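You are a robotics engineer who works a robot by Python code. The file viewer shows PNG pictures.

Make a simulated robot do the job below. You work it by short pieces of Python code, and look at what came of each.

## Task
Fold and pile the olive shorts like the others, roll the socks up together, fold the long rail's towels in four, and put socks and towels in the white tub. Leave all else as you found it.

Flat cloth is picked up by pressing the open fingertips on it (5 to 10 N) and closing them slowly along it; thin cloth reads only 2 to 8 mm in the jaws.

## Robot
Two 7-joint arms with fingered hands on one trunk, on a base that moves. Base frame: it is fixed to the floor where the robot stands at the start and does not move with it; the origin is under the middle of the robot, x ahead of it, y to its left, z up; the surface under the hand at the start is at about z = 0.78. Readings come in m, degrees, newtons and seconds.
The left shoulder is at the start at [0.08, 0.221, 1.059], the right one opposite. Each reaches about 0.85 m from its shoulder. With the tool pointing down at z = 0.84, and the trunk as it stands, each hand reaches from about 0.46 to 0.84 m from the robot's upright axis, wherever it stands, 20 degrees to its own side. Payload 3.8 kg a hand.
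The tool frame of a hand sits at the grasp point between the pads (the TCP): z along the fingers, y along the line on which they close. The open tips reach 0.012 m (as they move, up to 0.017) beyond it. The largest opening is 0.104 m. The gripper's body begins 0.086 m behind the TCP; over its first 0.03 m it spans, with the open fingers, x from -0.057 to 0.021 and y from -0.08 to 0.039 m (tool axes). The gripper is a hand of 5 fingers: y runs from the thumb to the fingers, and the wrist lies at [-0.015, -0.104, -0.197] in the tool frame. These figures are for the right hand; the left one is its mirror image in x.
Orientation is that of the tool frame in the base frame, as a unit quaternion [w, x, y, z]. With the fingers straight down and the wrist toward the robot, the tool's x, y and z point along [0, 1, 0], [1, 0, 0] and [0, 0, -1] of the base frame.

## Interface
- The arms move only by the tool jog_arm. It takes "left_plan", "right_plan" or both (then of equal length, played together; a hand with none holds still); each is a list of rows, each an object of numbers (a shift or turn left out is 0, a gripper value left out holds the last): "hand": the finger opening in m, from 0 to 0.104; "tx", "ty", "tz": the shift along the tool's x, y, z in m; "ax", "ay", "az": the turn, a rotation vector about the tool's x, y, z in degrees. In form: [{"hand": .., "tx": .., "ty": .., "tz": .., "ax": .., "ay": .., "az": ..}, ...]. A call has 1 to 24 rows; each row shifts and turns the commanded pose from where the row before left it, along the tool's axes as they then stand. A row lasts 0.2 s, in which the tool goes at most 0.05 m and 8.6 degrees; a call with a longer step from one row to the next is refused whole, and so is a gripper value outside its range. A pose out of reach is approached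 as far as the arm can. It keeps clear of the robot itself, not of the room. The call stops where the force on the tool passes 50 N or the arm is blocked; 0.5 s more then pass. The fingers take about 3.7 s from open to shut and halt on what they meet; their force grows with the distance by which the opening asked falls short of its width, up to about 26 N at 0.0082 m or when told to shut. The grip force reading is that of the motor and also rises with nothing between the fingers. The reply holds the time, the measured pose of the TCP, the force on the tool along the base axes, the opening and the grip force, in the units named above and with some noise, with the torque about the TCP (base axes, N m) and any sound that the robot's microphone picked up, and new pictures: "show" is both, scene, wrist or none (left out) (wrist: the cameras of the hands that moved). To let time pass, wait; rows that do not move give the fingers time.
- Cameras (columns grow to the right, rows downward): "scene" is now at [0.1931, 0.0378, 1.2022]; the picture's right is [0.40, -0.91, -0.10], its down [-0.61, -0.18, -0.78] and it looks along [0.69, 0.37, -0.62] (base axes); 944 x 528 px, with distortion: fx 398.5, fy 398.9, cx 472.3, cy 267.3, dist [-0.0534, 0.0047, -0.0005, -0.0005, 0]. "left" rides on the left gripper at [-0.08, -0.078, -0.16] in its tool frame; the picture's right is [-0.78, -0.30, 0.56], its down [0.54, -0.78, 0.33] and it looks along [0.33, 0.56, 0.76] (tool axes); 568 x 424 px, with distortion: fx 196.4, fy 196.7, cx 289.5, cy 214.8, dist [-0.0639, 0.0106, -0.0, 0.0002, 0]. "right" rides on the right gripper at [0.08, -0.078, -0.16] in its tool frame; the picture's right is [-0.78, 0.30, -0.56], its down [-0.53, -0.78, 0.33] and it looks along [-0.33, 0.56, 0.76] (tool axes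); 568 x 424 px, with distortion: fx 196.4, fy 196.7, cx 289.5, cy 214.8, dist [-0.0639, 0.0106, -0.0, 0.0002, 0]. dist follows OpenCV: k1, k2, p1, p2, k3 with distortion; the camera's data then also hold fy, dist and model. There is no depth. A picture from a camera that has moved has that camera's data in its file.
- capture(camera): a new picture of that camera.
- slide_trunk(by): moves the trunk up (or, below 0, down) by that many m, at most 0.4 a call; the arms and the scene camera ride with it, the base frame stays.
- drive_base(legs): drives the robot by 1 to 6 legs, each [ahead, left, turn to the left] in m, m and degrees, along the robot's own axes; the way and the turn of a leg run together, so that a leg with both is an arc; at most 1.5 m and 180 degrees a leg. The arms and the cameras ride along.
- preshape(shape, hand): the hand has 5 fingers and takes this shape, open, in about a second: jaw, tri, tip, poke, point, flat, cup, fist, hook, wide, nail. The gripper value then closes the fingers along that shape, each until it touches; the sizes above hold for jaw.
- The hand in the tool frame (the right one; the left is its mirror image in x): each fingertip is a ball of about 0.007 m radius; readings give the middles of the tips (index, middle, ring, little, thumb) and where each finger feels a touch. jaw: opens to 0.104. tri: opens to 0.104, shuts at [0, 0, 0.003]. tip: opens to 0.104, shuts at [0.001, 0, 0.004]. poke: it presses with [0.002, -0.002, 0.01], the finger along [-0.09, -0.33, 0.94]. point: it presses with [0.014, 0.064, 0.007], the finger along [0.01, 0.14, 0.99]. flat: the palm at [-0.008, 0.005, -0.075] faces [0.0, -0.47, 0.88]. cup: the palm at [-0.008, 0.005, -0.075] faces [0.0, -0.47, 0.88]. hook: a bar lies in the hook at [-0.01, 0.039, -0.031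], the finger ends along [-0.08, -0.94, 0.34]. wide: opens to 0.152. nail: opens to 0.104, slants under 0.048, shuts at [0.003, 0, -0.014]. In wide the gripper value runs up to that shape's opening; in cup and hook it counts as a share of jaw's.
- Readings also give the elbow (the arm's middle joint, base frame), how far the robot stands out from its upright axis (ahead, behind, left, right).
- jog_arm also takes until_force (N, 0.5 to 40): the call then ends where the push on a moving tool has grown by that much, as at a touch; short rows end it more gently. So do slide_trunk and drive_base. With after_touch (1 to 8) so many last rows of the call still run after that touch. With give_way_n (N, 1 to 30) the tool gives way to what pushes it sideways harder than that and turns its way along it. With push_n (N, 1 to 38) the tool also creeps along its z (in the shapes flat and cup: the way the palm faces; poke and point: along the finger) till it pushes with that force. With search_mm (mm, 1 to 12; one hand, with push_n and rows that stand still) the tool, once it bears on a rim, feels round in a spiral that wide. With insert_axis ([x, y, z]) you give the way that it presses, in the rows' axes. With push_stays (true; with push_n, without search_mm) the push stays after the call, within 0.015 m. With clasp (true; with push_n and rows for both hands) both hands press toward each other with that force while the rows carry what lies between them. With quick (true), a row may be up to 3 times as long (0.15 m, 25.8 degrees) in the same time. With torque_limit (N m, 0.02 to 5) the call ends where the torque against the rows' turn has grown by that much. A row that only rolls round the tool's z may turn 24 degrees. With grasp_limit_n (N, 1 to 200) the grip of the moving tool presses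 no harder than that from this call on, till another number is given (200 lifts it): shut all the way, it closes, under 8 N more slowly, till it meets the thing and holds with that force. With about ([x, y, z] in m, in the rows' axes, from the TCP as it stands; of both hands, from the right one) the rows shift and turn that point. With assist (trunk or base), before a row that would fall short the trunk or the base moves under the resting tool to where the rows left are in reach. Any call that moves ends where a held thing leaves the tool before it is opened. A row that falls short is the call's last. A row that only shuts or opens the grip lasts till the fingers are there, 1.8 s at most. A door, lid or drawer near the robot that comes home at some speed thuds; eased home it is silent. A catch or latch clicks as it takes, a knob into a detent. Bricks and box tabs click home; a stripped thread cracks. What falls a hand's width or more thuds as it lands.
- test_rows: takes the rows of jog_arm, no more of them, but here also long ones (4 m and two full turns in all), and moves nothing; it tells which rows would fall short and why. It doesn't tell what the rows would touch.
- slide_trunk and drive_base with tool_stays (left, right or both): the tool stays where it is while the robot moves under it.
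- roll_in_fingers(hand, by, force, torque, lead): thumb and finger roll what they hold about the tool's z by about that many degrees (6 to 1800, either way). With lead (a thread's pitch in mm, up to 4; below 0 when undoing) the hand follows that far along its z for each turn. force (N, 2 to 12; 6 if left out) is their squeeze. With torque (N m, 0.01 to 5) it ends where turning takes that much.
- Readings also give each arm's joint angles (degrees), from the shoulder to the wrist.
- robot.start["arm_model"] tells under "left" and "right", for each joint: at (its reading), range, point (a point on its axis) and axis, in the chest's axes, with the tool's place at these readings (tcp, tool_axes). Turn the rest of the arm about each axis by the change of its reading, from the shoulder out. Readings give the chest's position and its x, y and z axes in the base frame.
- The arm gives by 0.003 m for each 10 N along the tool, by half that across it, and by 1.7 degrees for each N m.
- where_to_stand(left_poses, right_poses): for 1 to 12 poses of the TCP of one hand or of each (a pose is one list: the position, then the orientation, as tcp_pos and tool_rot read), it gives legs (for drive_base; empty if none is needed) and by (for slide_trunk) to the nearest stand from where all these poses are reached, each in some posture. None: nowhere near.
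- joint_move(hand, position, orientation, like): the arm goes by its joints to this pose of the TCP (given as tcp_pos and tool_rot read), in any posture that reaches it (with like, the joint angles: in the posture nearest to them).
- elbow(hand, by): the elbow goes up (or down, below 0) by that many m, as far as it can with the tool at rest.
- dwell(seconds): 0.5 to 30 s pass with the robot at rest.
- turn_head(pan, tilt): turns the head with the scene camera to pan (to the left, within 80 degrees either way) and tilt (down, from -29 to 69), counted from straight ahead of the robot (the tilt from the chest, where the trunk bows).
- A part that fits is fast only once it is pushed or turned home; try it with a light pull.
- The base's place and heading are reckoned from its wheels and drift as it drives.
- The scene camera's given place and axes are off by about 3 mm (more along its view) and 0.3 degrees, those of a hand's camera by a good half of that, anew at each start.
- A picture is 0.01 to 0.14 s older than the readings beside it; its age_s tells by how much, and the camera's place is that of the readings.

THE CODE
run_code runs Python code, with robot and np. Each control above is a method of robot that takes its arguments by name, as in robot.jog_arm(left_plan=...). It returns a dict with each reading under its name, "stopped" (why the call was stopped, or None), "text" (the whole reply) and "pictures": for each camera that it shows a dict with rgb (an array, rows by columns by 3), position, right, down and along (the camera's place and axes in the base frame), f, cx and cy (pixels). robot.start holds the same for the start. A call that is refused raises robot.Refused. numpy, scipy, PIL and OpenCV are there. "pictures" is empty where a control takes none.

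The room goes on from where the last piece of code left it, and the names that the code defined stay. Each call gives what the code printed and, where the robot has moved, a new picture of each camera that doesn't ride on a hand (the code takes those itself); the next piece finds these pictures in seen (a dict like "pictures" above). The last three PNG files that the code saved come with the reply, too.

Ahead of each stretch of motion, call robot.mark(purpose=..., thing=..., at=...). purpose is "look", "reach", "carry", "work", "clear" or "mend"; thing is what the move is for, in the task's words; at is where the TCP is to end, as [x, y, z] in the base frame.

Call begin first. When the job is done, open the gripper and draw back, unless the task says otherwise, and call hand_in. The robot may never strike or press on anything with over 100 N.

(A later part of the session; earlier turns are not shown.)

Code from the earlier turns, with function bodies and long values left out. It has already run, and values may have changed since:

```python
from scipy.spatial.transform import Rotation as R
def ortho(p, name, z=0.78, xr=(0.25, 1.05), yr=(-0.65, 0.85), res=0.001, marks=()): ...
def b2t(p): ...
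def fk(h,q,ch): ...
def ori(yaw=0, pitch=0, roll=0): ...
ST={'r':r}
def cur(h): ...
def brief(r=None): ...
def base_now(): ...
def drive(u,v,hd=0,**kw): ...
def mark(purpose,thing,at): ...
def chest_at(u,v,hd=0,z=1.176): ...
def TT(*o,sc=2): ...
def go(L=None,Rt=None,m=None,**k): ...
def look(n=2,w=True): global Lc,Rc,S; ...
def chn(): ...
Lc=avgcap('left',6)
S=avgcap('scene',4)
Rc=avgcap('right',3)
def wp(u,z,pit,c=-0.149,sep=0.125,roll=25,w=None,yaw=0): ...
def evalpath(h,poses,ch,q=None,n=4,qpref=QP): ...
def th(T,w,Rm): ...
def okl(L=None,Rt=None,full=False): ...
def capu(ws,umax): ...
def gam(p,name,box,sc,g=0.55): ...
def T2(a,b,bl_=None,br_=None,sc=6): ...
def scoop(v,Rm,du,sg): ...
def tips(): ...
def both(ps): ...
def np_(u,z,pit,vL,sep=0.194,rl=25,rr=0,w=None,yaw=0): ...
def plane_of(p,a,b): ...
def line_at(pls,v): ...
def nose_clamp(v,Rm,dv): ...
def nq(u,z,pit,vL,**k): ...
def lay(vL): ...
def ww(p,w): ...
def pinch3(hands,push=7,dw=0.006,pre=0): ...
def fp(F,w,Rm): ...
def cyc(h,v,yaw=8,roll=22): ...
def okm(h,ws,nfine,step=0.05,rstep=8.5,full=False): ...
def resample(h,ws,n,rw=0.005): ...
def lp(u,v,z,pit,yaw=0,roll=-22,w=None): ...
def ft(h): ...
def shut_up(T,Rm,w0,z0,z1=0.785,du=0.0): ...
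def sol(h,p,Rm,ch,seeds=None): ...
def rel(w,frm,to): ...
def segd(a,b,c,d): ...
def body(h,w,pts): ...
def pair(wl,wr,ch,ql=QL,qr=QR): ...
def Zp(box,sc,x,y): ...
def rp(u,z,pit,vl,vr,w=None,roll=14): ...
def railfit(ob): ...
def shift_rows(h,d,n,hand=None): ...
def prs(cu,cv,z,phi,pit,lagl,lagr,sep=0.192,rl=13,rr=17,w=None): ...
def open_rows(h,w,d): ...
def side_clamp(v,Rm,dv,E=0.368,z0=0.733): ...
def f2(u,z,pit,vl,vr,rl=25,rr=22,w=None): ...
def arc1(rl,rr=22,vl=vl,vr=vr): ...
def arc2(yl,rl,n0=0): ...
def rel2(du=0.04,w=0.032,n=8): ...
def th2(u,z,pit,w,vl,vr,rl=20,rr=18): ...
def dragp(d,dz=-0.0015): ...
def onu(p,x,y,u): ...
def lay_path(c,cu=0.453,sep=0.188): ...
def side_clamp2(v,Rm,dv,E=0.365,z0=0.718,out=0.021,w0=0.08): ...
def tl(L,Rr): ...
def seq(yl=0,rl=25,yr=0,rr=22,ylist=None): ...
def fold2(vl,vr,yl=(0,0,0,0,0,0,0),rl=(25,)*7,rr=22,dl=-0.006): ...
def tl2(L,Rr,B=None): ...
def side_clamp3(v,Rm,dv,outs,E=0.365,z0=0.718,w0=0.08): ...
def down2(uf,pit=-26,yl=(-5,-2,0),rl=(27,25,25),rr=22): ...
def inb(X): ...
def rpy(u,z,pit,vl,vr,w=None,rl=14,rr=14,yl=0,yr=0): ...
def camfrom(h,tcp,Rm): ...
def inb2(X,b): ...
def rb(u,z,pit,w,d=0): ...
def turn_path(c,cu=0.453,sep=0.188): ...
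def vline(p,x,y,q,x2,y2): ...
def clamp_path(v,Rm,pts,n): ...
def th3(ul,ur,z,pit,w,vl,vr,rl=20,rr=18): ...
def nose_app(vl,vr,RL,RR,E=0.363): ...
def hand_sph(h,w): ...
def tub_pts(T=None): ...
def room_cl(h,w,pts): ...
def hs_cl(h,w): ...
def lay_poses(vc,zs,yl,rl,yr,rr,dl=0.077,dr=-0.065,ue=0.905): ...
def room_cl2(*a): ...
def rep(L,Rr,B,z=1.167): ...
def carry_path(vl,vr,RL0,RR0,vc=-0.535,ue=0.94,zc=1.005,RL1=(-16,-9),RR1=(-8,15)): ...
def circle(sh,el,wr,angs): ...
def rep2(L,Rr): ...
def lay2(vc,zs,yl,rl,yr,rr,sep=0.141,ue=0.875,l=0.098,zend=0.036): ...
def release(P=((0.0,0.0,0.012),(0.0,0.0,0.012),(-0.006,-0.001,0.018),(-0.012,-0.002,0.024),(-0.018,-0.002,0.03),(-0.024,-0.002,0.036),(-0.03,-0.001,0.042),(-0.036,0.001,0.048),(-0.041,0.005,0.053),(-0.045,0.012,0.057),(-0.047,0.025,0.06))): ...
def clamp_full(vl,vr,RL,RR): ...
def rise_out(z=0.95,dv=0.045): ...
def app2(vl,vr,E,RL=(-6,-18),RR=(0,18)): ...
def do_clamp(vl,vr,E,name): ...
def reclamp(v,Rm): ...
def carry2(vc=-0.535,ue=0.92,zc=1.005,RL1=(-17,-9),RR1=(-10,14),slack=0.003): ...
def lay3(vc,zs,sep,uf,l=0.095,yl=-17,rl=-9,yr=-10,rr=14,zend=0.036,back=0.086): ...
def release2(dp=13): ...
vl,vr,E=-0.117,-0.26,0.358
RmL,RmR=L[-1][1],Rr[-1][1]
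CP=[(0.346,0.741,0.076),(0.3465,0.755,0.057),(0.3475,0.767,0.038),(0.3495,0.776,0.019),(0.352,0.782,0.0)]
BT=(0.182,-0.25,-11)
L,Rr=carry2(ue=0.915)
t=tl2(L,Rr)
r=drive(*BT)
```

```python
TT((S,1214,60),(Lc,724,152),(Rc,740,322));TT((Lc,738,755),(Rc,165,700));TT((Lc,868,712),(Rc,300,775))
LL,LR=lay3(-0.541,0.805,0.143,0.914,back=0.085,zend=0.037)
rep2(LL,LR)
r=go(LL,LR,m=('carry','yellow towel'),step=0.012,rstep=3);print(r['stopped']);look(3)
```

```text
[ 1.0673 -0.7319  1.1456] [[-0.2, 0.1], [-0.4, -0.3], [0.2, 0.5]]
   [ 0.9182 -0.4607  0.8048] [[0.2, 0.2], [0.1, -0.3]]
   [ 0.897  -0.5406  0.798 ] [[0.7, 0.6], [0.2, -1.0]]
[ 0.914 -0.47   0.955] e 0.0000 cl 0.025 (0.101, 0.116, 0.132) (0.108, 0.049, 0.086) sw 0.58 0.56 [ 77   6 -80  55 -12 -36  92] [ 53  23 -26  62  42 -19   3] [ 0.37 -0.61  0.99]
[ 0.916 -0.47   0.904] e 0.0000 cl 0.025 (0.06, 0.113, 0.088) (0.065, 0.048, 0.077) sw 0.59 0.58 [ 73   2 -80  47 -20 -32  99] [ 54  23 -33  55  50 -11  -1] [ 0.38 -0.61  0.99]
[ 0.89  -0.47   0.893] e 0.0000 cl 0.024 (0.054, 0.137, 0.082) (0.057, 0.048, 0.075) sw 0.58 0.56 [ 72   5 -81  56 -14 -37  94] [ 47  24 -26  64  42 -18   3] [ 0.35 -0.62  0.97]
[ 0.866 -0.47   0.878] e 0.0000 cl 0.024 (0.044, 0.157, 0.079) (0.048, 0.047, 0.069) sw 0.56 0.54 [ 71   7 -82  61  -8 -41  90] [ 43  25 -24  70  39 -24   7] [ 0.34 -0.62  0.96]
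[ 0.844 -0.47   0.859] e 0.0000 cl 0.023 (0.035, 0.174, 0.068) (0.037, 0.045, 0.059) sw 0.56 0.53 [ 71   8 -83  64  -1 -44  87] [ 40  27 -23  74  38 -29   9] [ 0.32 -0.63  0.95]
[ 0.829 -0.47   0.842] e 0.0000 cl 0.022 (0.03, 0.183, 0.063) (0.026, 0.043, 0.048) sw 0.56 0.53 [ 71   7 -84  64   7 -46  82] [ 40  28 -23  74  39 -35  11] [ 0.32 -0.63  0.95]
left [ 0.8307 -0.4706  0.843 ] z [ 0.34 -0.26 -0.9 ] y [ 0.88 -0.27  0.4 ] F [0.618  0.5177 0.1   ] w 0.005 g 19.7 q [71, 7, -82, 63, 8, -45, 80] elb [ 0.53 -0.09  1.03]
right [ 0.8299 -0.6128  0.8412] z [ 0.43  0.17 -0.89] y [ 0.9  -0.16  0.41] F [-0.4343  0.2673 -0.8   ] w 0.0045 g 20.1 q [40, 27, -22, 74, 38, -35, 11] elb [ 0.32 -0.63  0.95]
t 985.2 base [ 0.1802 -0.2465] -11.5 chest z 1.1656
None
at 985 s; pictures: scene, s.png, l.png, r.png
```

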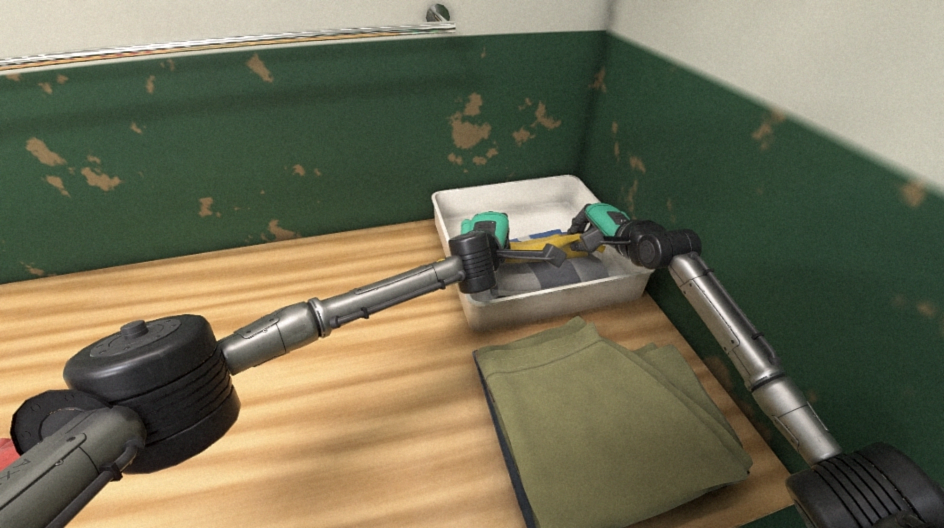

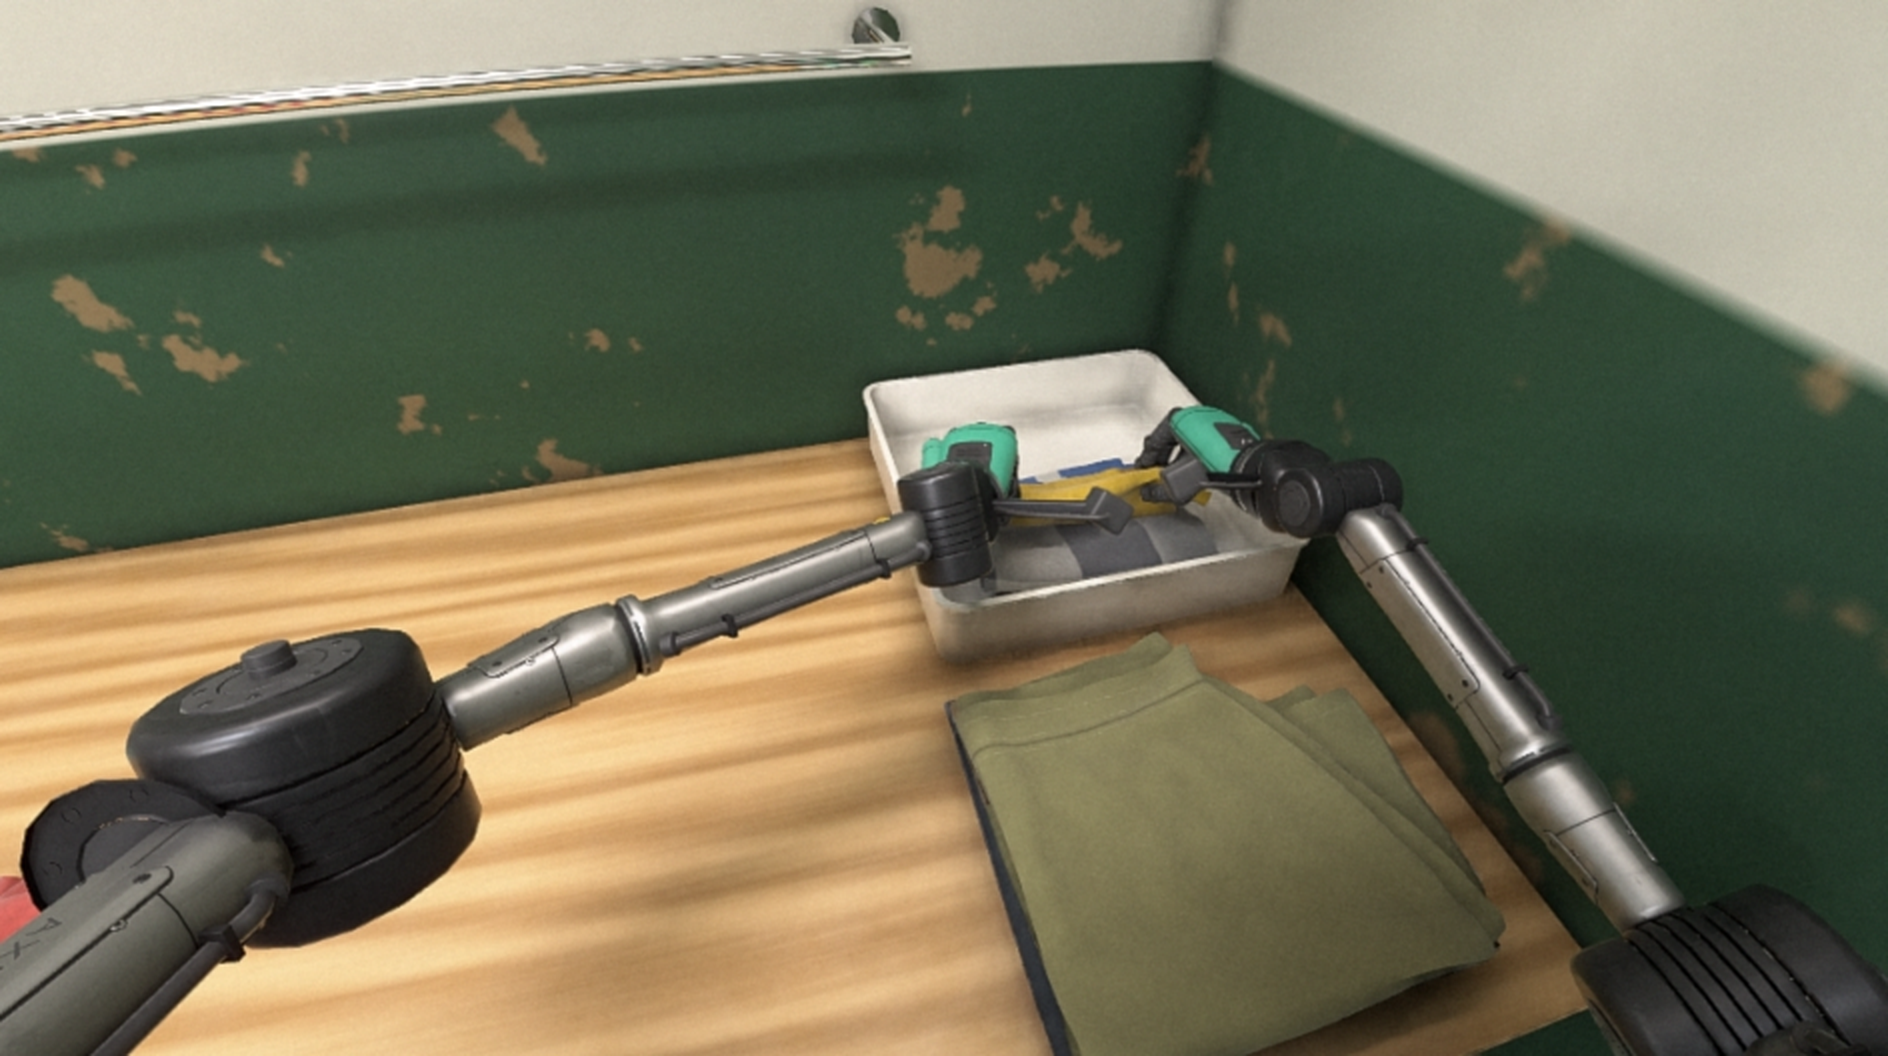

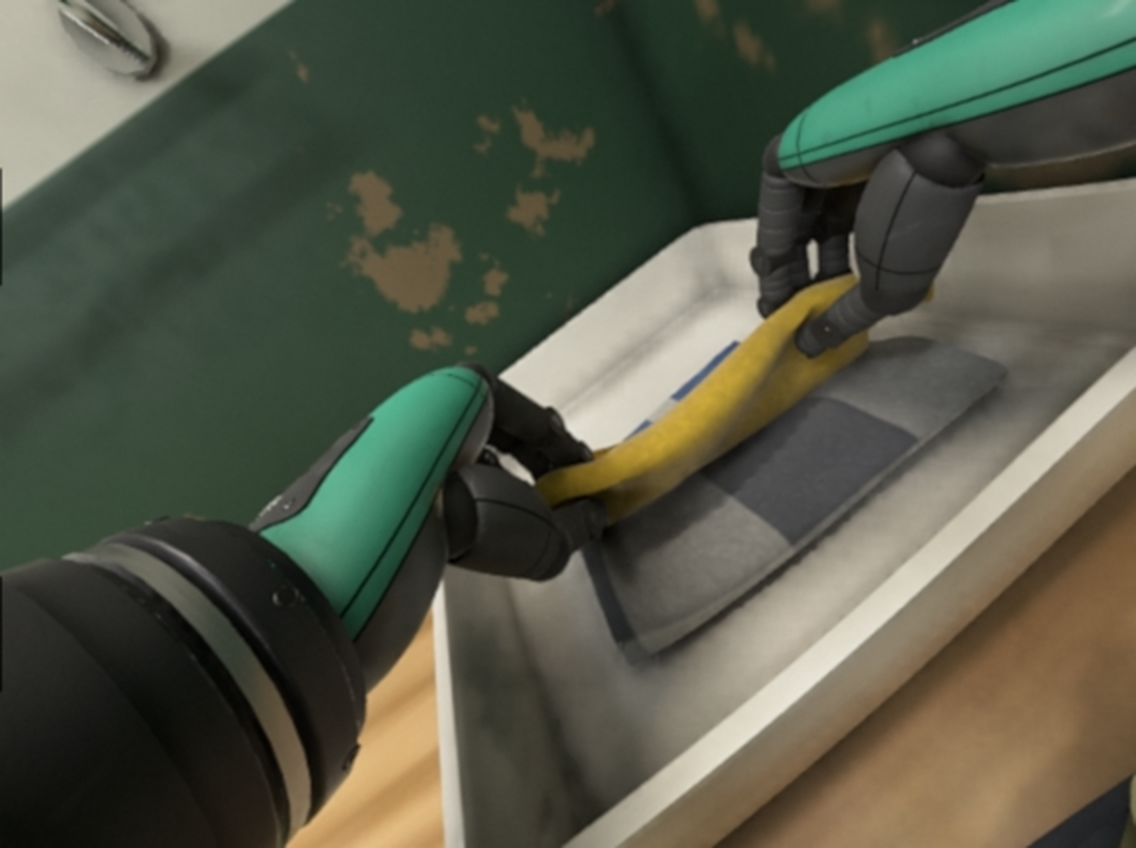

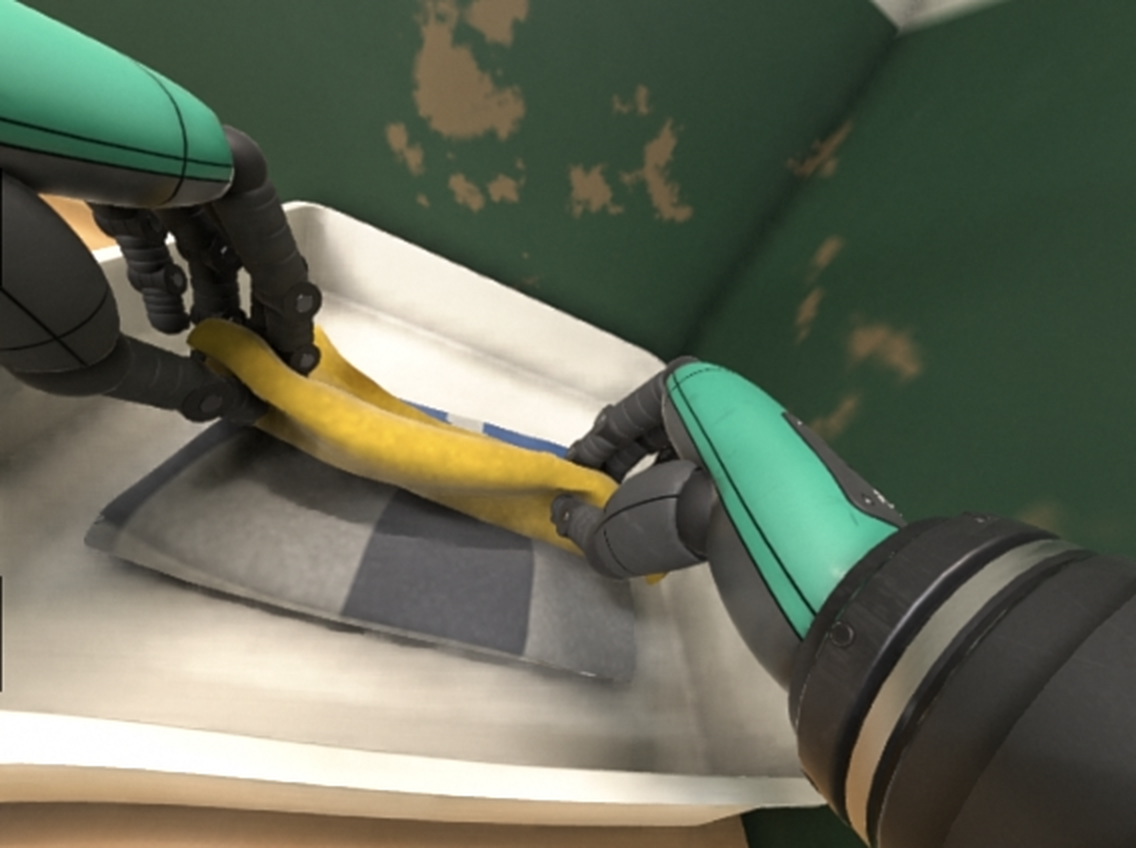

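```python
L,Rr=release2()
r=go(L,Rr,m=('clear','yellow towel'));print(r['stopped']);look(4)
```

```text
left [ 0.82   -0.4768  0.8701] z [ 0.13 -0.27 -0.96] y [ 0.94 -0.27  0.2 ] F [0.7015 0.167  0.3   ] w 0.0585 g 0.2 q [76, 5, -79, 61, 31, -50, 67] elb [ 0.54 -0.1   1.06]
right [ 0.8203 -0.6176  0.8693] z [ 0.23  0.17 -0.96] y [ 0.97 -0.16  0.2 ] F [-0.0244  0.2223 -0.2   ] w 0.0588 g 0.1 q [48, 28, -24, 73, 40, -54, 13] elb [ 0.35 -0.64  0.98]
t 987.9 base [ 0.1802 -0.2465] -11.5 chest z 1.1653
None
at 988 s; pictures: scene, s.png, l.png, r.png
```

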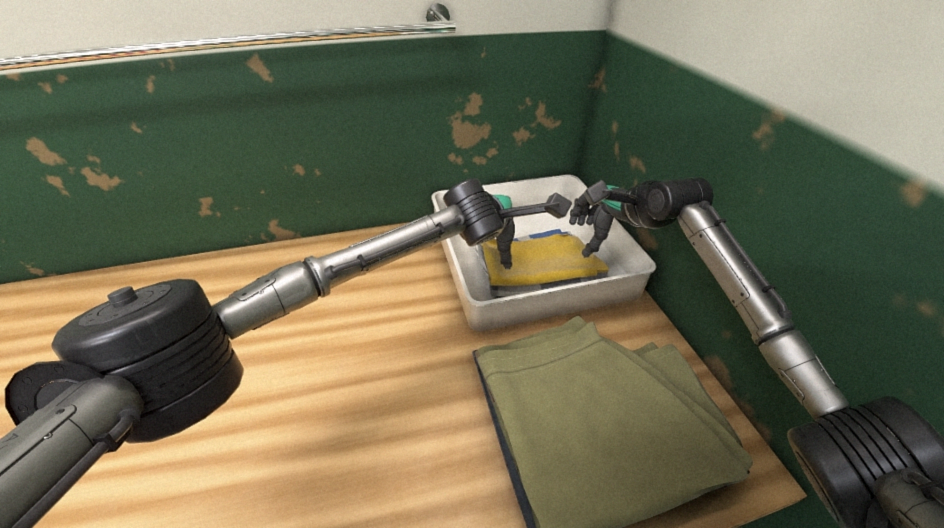

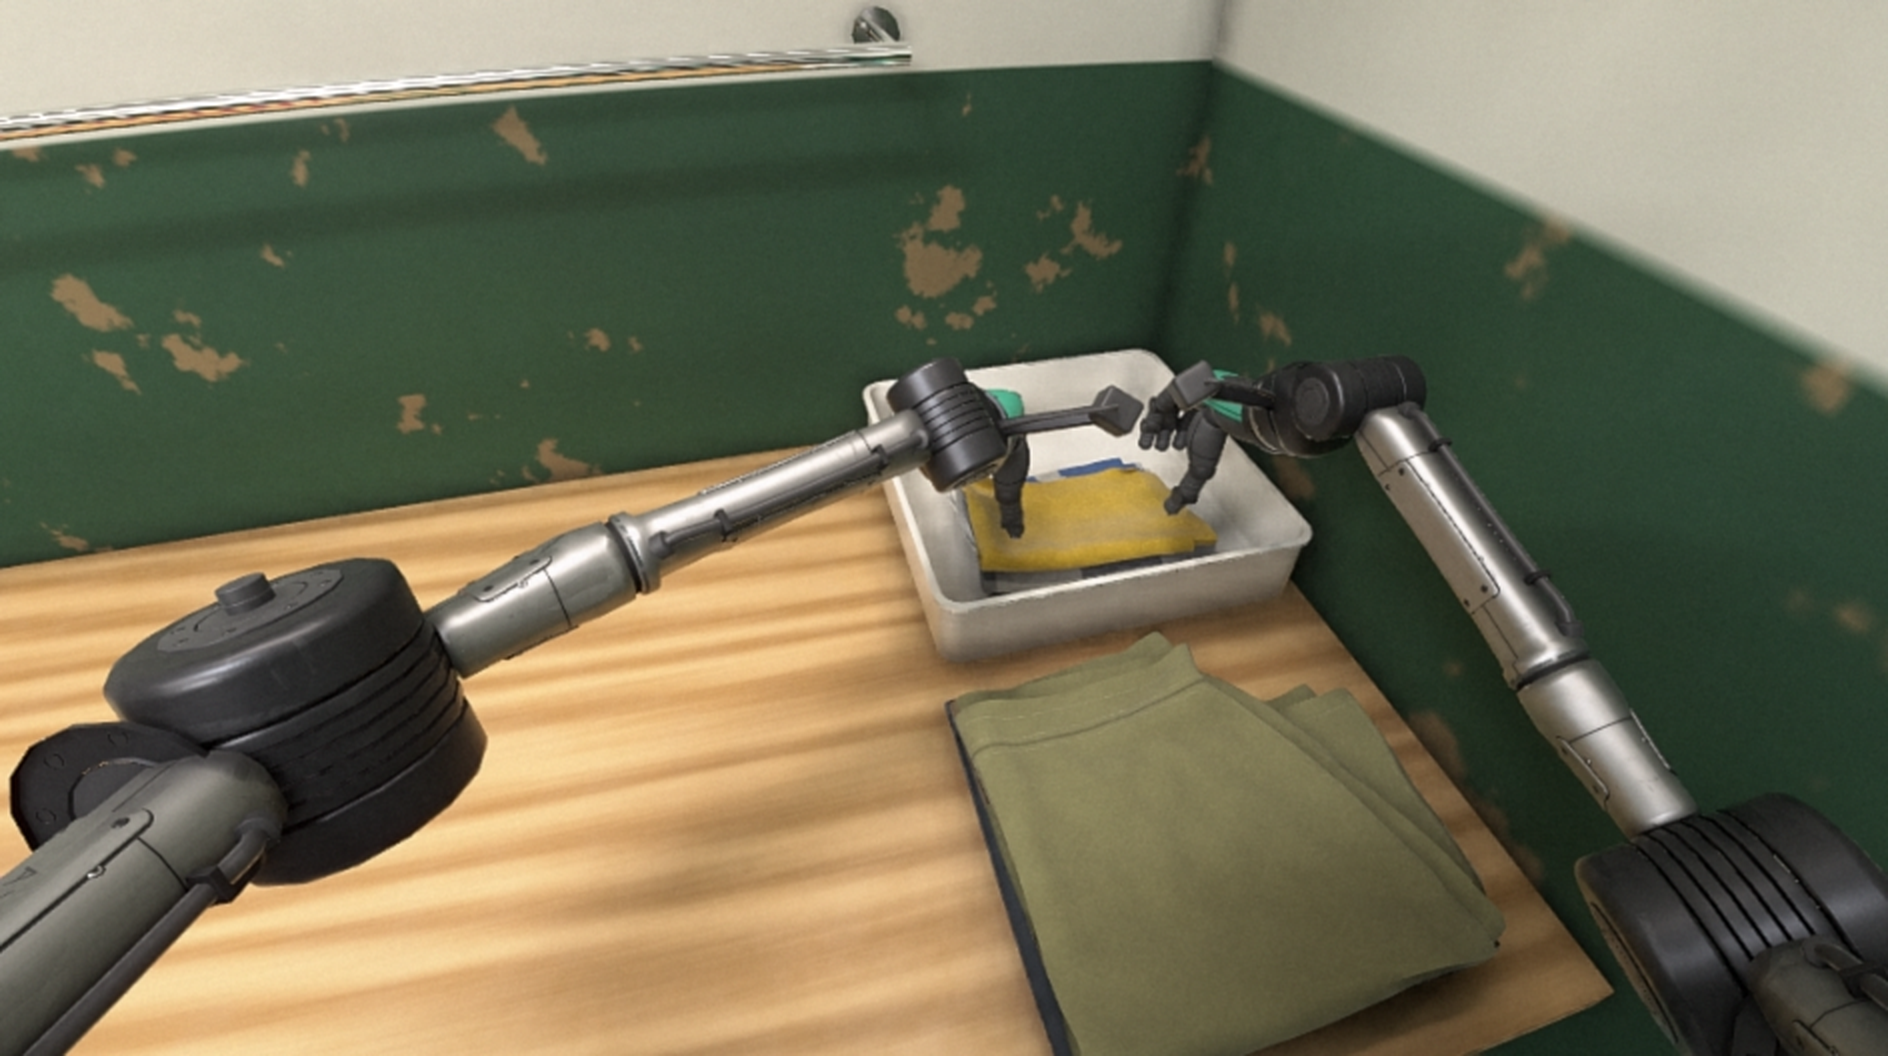

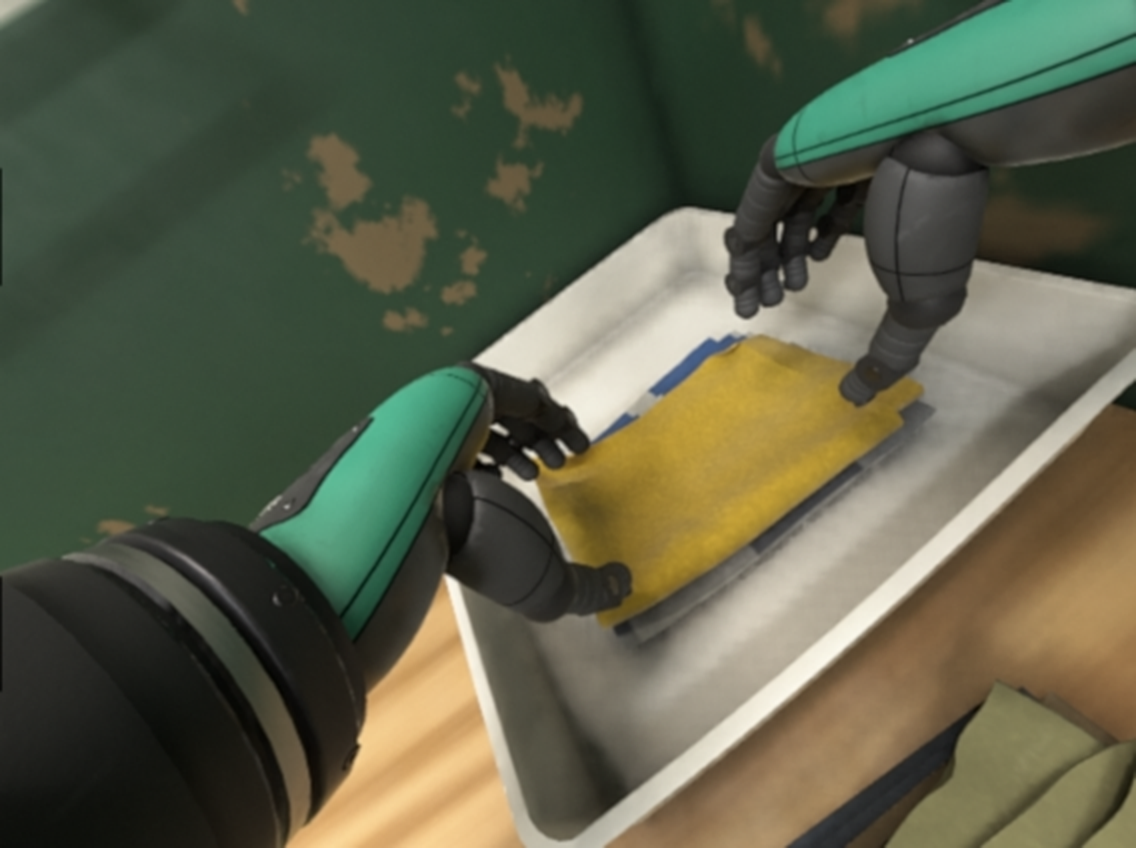

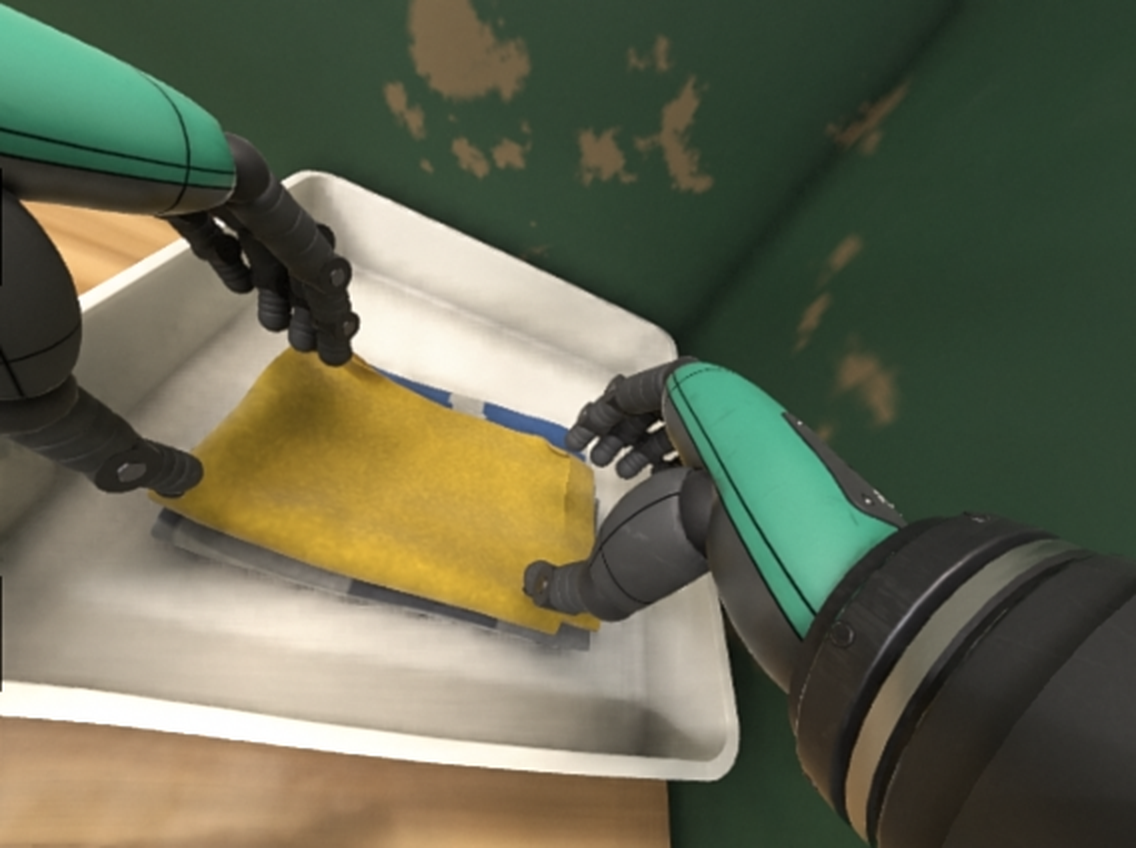

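```python
print('stack');TT((Lc,900,422),(Rc,555,634));TT((Lc,735,347),(Rc,560,450));TT((Lc,604,626),(Rc,152,496));TT((Lc,920,388),(Rc,598,626));TT((S,1112,472),(Lc,735,347),(Rc,560,450))
q0=np.array(ST['r']['right_joint angles'],float)
for B in[(-0.02,0.45,-10),(0.0,0.30,-10),(0.03,0.25,-15),(0.0,0.36,-15),(0.06,0.2,-10),(0.1,0.1,0)]:
    ch=chest_at(*B,1.165)
    W=[((0.62,0.26,0.95),ori(-27,12,0)),((0.628,0.258,0.80),ori(-27,3,0))]
    s=rel(cur('right'),base_now(),B)
    x=evalpath('right',[s]+W,ch,q=q0,qpref=q0);q=np.array(x[4][-1],float);pts=fk('right',q,ch)[2]
    print(B,x[:4],x[4][1:],round(np.linalg.norm(pts[5]-pts[1]),3),np.round(pts[3],2))
```

```text
stack
   [ 0.7758 -0.6391  0.8091] [[0.9, 0.4], [-0.0, -0.9]]
   [ 0.8869 -0.6242  0.8211] [[-0.7, -0.6], [-0.2, 0.9]]
   [ 0.7897 -0.4437  0.8176] [[0.5, 0.5], [0.3, -0.8]]
   [ 0.7839 -0.6656  0.8085] [[-0.1, -0.0], [0.0, 0.1]]
   [ 0.9025 -0.6252  0.8047] [[7.0, -0.5], [-5.9, 3.0], [-3.0, -1.0]]
(-0.02, 0.45, -10) (np.float64(0.0), 27, -54, np.float64(0.07)) [[58, 8, -40, 83, -2, -88, 51], [53, 5, -41, 63, 0, -72, 53]] 0.56 [0.21 0.18 0.97]
(0.0, 0.3, -10) (np.float64(0.0), 11, -54, np.float64(-0.08)) [[61, -10, -48, 73, -11, -94, 61], [56, -12, -49, 53, -7, -77, 66]] 0.582 [0.24 0.12 0.99]
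(0.03, 0.25, -15) (np.float64(0.0), 2, -54, np.float64(-0.15)) [[61, -21, -53, 68, -13, -95, 64], [59, -21, -60, 47, -4, -77, 72]] 0.592 [0.26 0.09 1.01]
(0.0, 0.36, -15) (np.float64(0.0), 13, -54, np.float64(-0.04)) [[60, -7, -48, 75, -8, -91, 56], [56, -10, -49, 55, -5, -74, 60]] 0.578 [0.23 0.15 0.99]
(0.06, 0.2, -10) (np.float64(0.0), 2, -54, np.float64(-0.18)) [[58, -21, -55, 72, -16, -102, 68], [52, -21, -56, 55, -12, -85, 74]] 0.578 [0.29 0.07 0.98]
(0.1, 0.1, 0) (np.float64(0.0), 2, -54, np.float64(-0.25)) [[68, -21, -66, 67, -3, -111, 84], [58, -21, -67, 52, -2, -92, 89]] 0.583 [0.36 0.01 1.  ]
at 988 s; pictures: none, as the robot has not moved
```

```python
BS=(-0.02,0.45,-10)
pl,Rl=cur('left');pr,Rq=cur('right')
eR=rel(((0.605,0.25,0.965),ori(-20,16,4),0.104),BS,base_now())
def sl(R0,R1,f): return R.from_rotvec(R.from_matrix(R1@R0.T).as_rotvec()*f).as_matrix()@R0
RLp=ori(-15,35,-12)
L=[(pl+np.array([0.003,0.012,0.045]),Rl,0.06),((0.80,-0.37,0.965),sl(Rl,RLp,0.3),0.06),((0.72,-0.16,0.985),sl(Rl,RLp,0.7),0.06),((0.62,0.04,0.99),RLp,0.06)]
Rr=[(pr+np.array([0.003,0.008,0.045]),Rq,0.068),((0.825,-0.575,0.955),sl(Rq,eR[1],0.15),0.085),((0.812,-0.52,0.965),sl(Rq,eR[1],0.6),0.104),eR]
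print(eR[0]);rep2(L,Rr);t=tl2(L,Rr);print(t)
if 'every row' in t and 'short' not in t:
    r=go(L,Rr,m=('clear','yellow towel'),step=0.04)
    if r and not r['stopped']:
        mark('reach','socks',(0.605,0.25,0.965))
        r=drive(*BS);print(r['stopped']);brief();look(5)
```

```text
[ 0.7997 -0.4628  0.965 ]
[ 0.823 -0.465  0.915] e 0.0000 cl 0.023 (0.073, 0.165, 0.102) (0.069, 0.037, 0.094) sw 0.55 0.53 [ 79   9 -77  67  34 -55  66] [ 52  28 -24  76  39 -60  15] [ 0.36 -0.64  0.99]
[ 0.8   -0.37   0.965] e 0.0000 cl 0.092 (0.086, 0.194, 0.12) (0.093, 0.045, 0.096) sw 0.46 0.51 [ 78  31 -75  97  29 -60  71] [ 55  26 -26  82  33 -66  23] [ 0.37 -0.63  1.  ]
[ 0.72  -0.16   0.985] e 0.0000 cl 0.250 (0.238, 0.282, 0.251) (0.089, 0.067, 0.081) sw 0.29 0.48 [ 69  81 -72 135  21 -42  81] [ 53  22 -31  91  17 -74  37] [ 0.38 -0.61  0.98]
[0.62 0.04 0.99] e 0.0000 cl 0.322 (0.425, 0.388, 0.427) (0.084, 0.101, 0.069) sw 0.26 0.46 [  85  133 -100  141    5    5   84] [ 52  15 -37  95   3 -82  46] [ 0.39 -0.57  0.97]
every row is in reach
left [0.6222 0.0397 0.9908] z [ 0.48 -0.35 -0.8 ] y [ 0.79 -0.21  0.57] F [ 0.8506  0.8582 -0.2   ] w 0.0588 g 0.1 q [86, 132, -100, 140, -9, 5, 99] elb [0.15 0.22 1.19]
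right [ 0.8007 -0.4621  0.964 ] z [ 0.28 -0.04 -0.96] y [ 0.89 -0.36  0.27] F [-0.3161  0.0103 -0.4   ] w 0.0986 g 0.0 q [53, 16, -38, 94, 4, -82, 48] elb [ 0.39 -0.58  0.98]
t 991.9 base [ 0.1801 -0.2466] -11.5 chest z 1.1659
None
left [0.4058 0.7426 0.9912] z [ 0.49 -0.33 -0.8 ] y [ 0.8  -0.19  0.57] F [0.6874 0.7053 0.2   ] w 0.0588 g 0.1 q [86, 132, -100, 140, -9, 5, 99] elb [-0.08  0.91  1.19]
right [0.5992 0.246  0.9644] z [ 0.28 -0.03 -0.96] y [ 0.9  -0.33  0.28] F [-0.0694 -0.1876 -0.5   ] w 0.0986 g 0.0 q [53, 16, -38, 94, 4, -82, 48] elb [0.19 0.12 0.98]
t 997.2 base [-0.0278  0.4406] -9.8 chest z 1.166
at 997 s; pictures: scene, s.png, l.png, r.png
```

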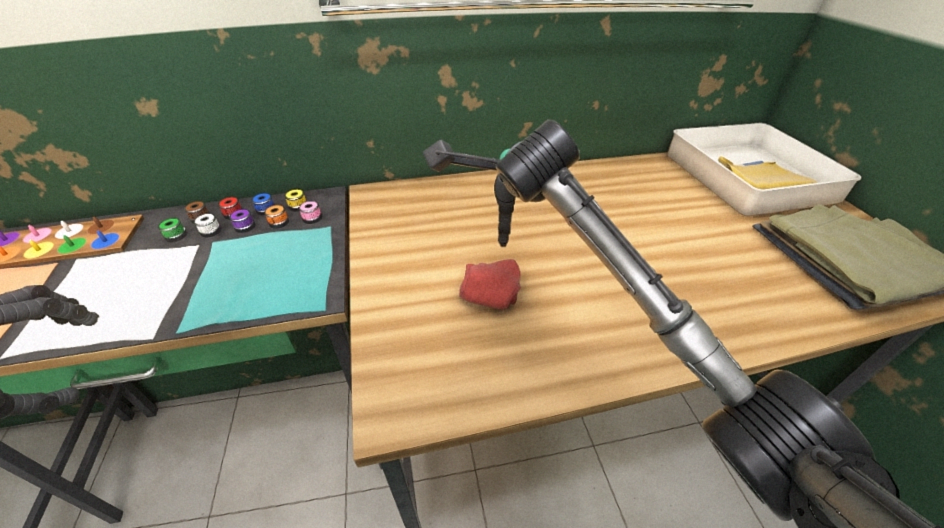

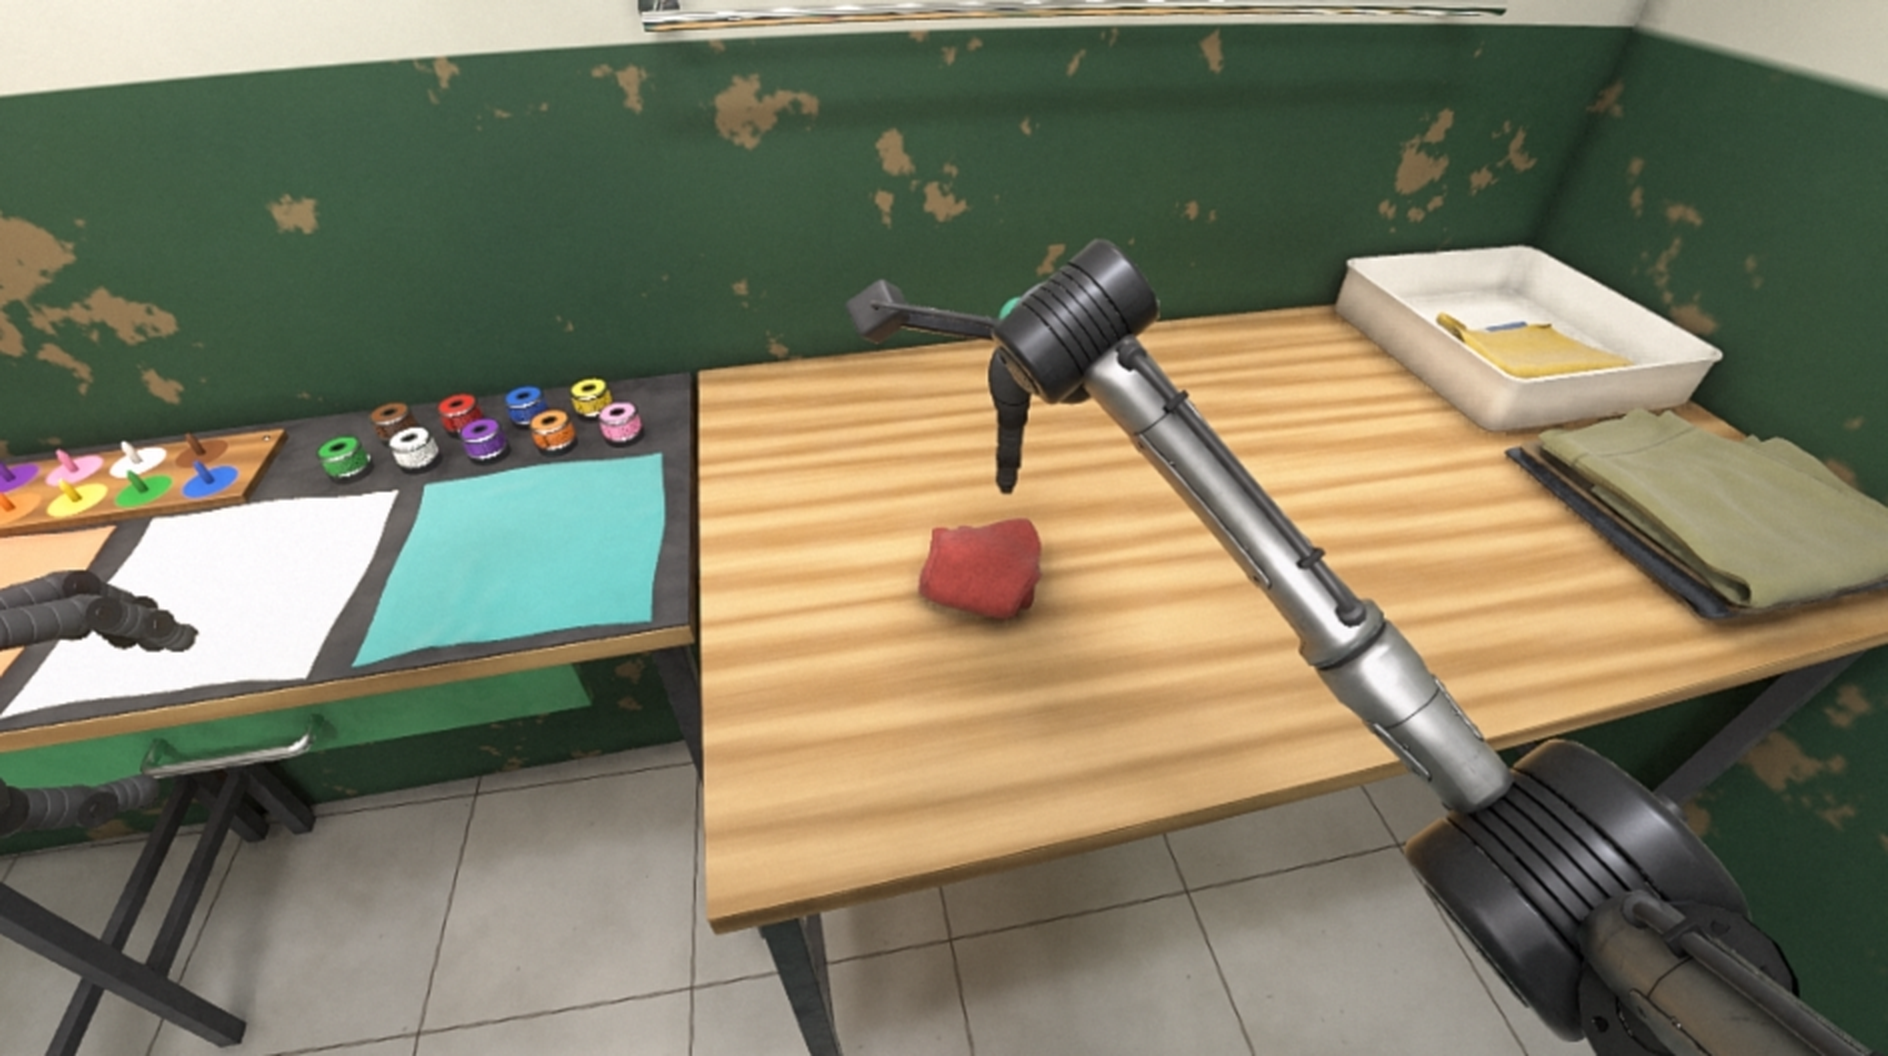

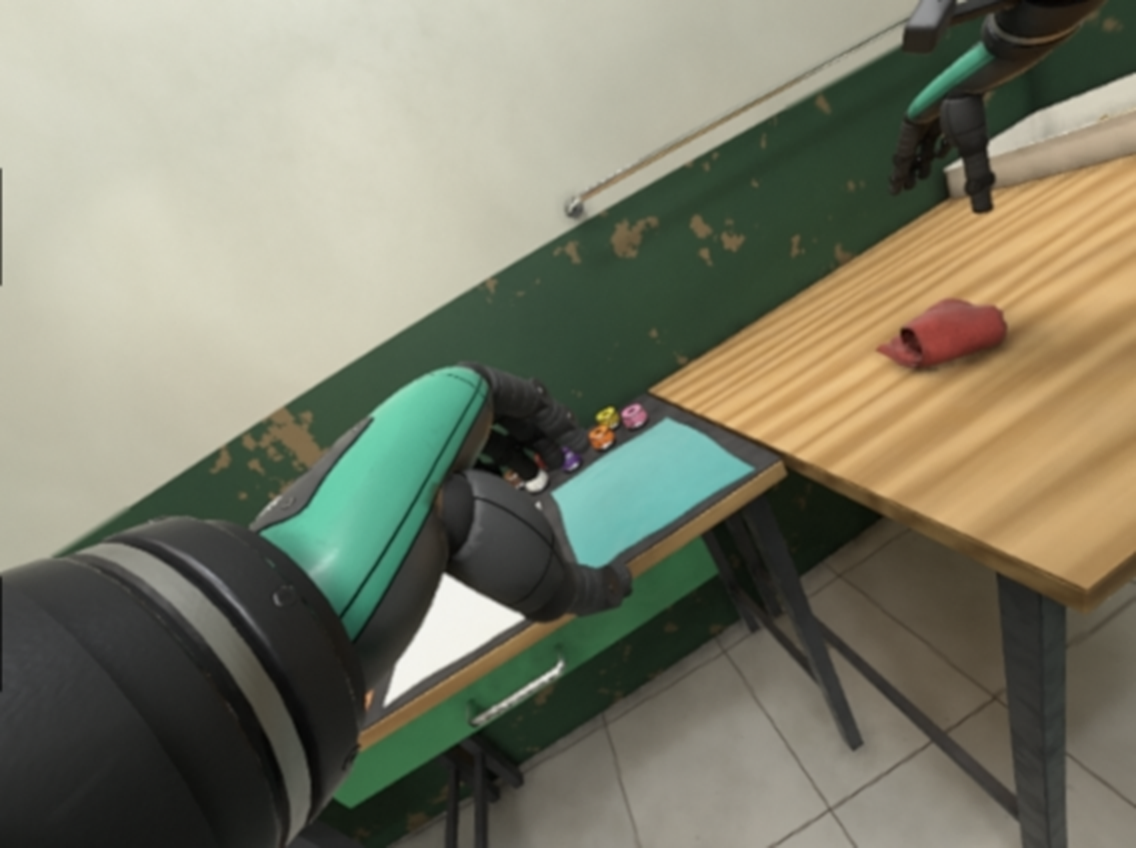

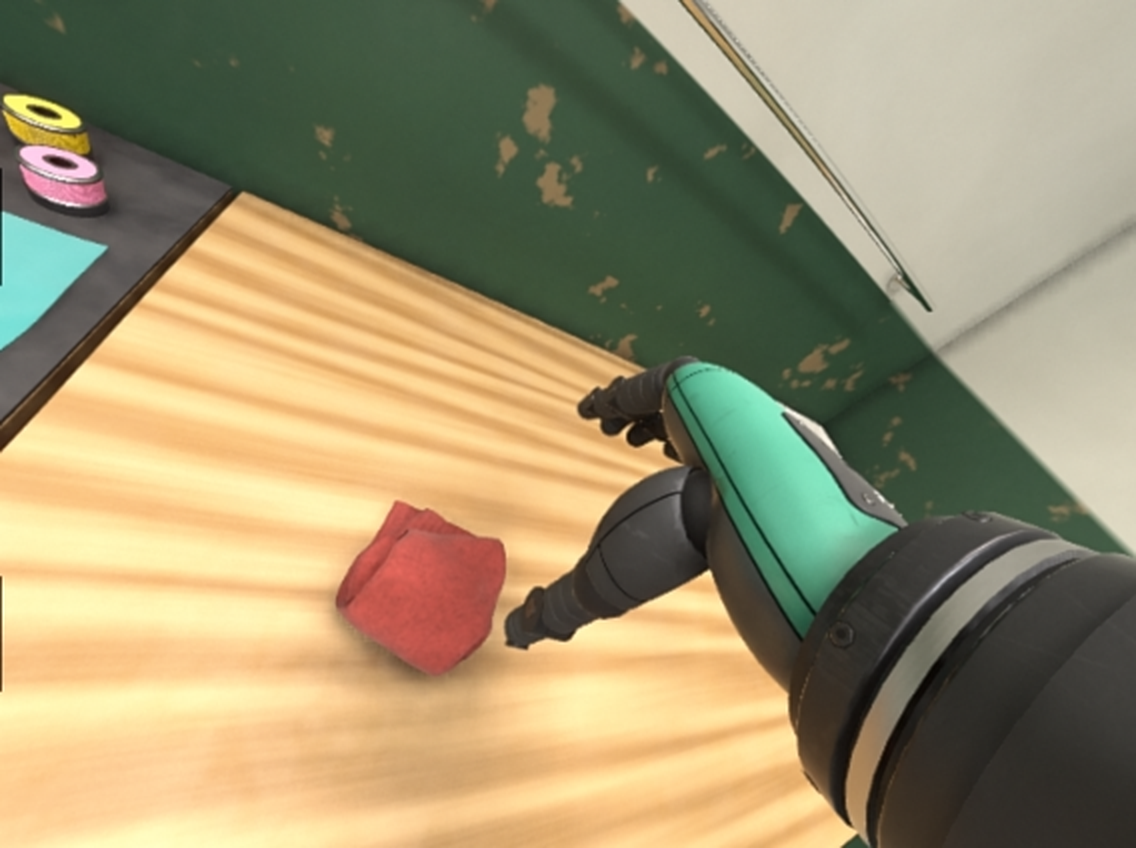

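```python
look(12)
from PIL import Image
def crop(p,box,sc,g=0.7):
    im=Image.fromarray(np.clip(255*(np.asarray(p['rgb'],float)/255)**g,0,255).astype('uint8')).crop(box)
    return im.resize((im.width*sc,im.height*sc),Image.BICUBIC)
a=crop(S,(445,245,535,320),8);b=crop(Lc,(425,130,515,205),8);c=crop(Rc,(160,240,265,345),7)
W=Image.new('RGB',(1440,1340));W.paste(a,(0,0));W.paste(b,(720,0));W.paste(c,(0,602));W.save('c1.png')
ortho(Rc,'o1.png',0.778,(0.52,0.78),(0.13,0.39),0.0003)
ortho(Rc,'o2.png',0.815,(0.52,0.78),(0.13,0.39),0.0003)
```

```text
at 997 s; pictures: c1.png, o1.png, o2.png
```

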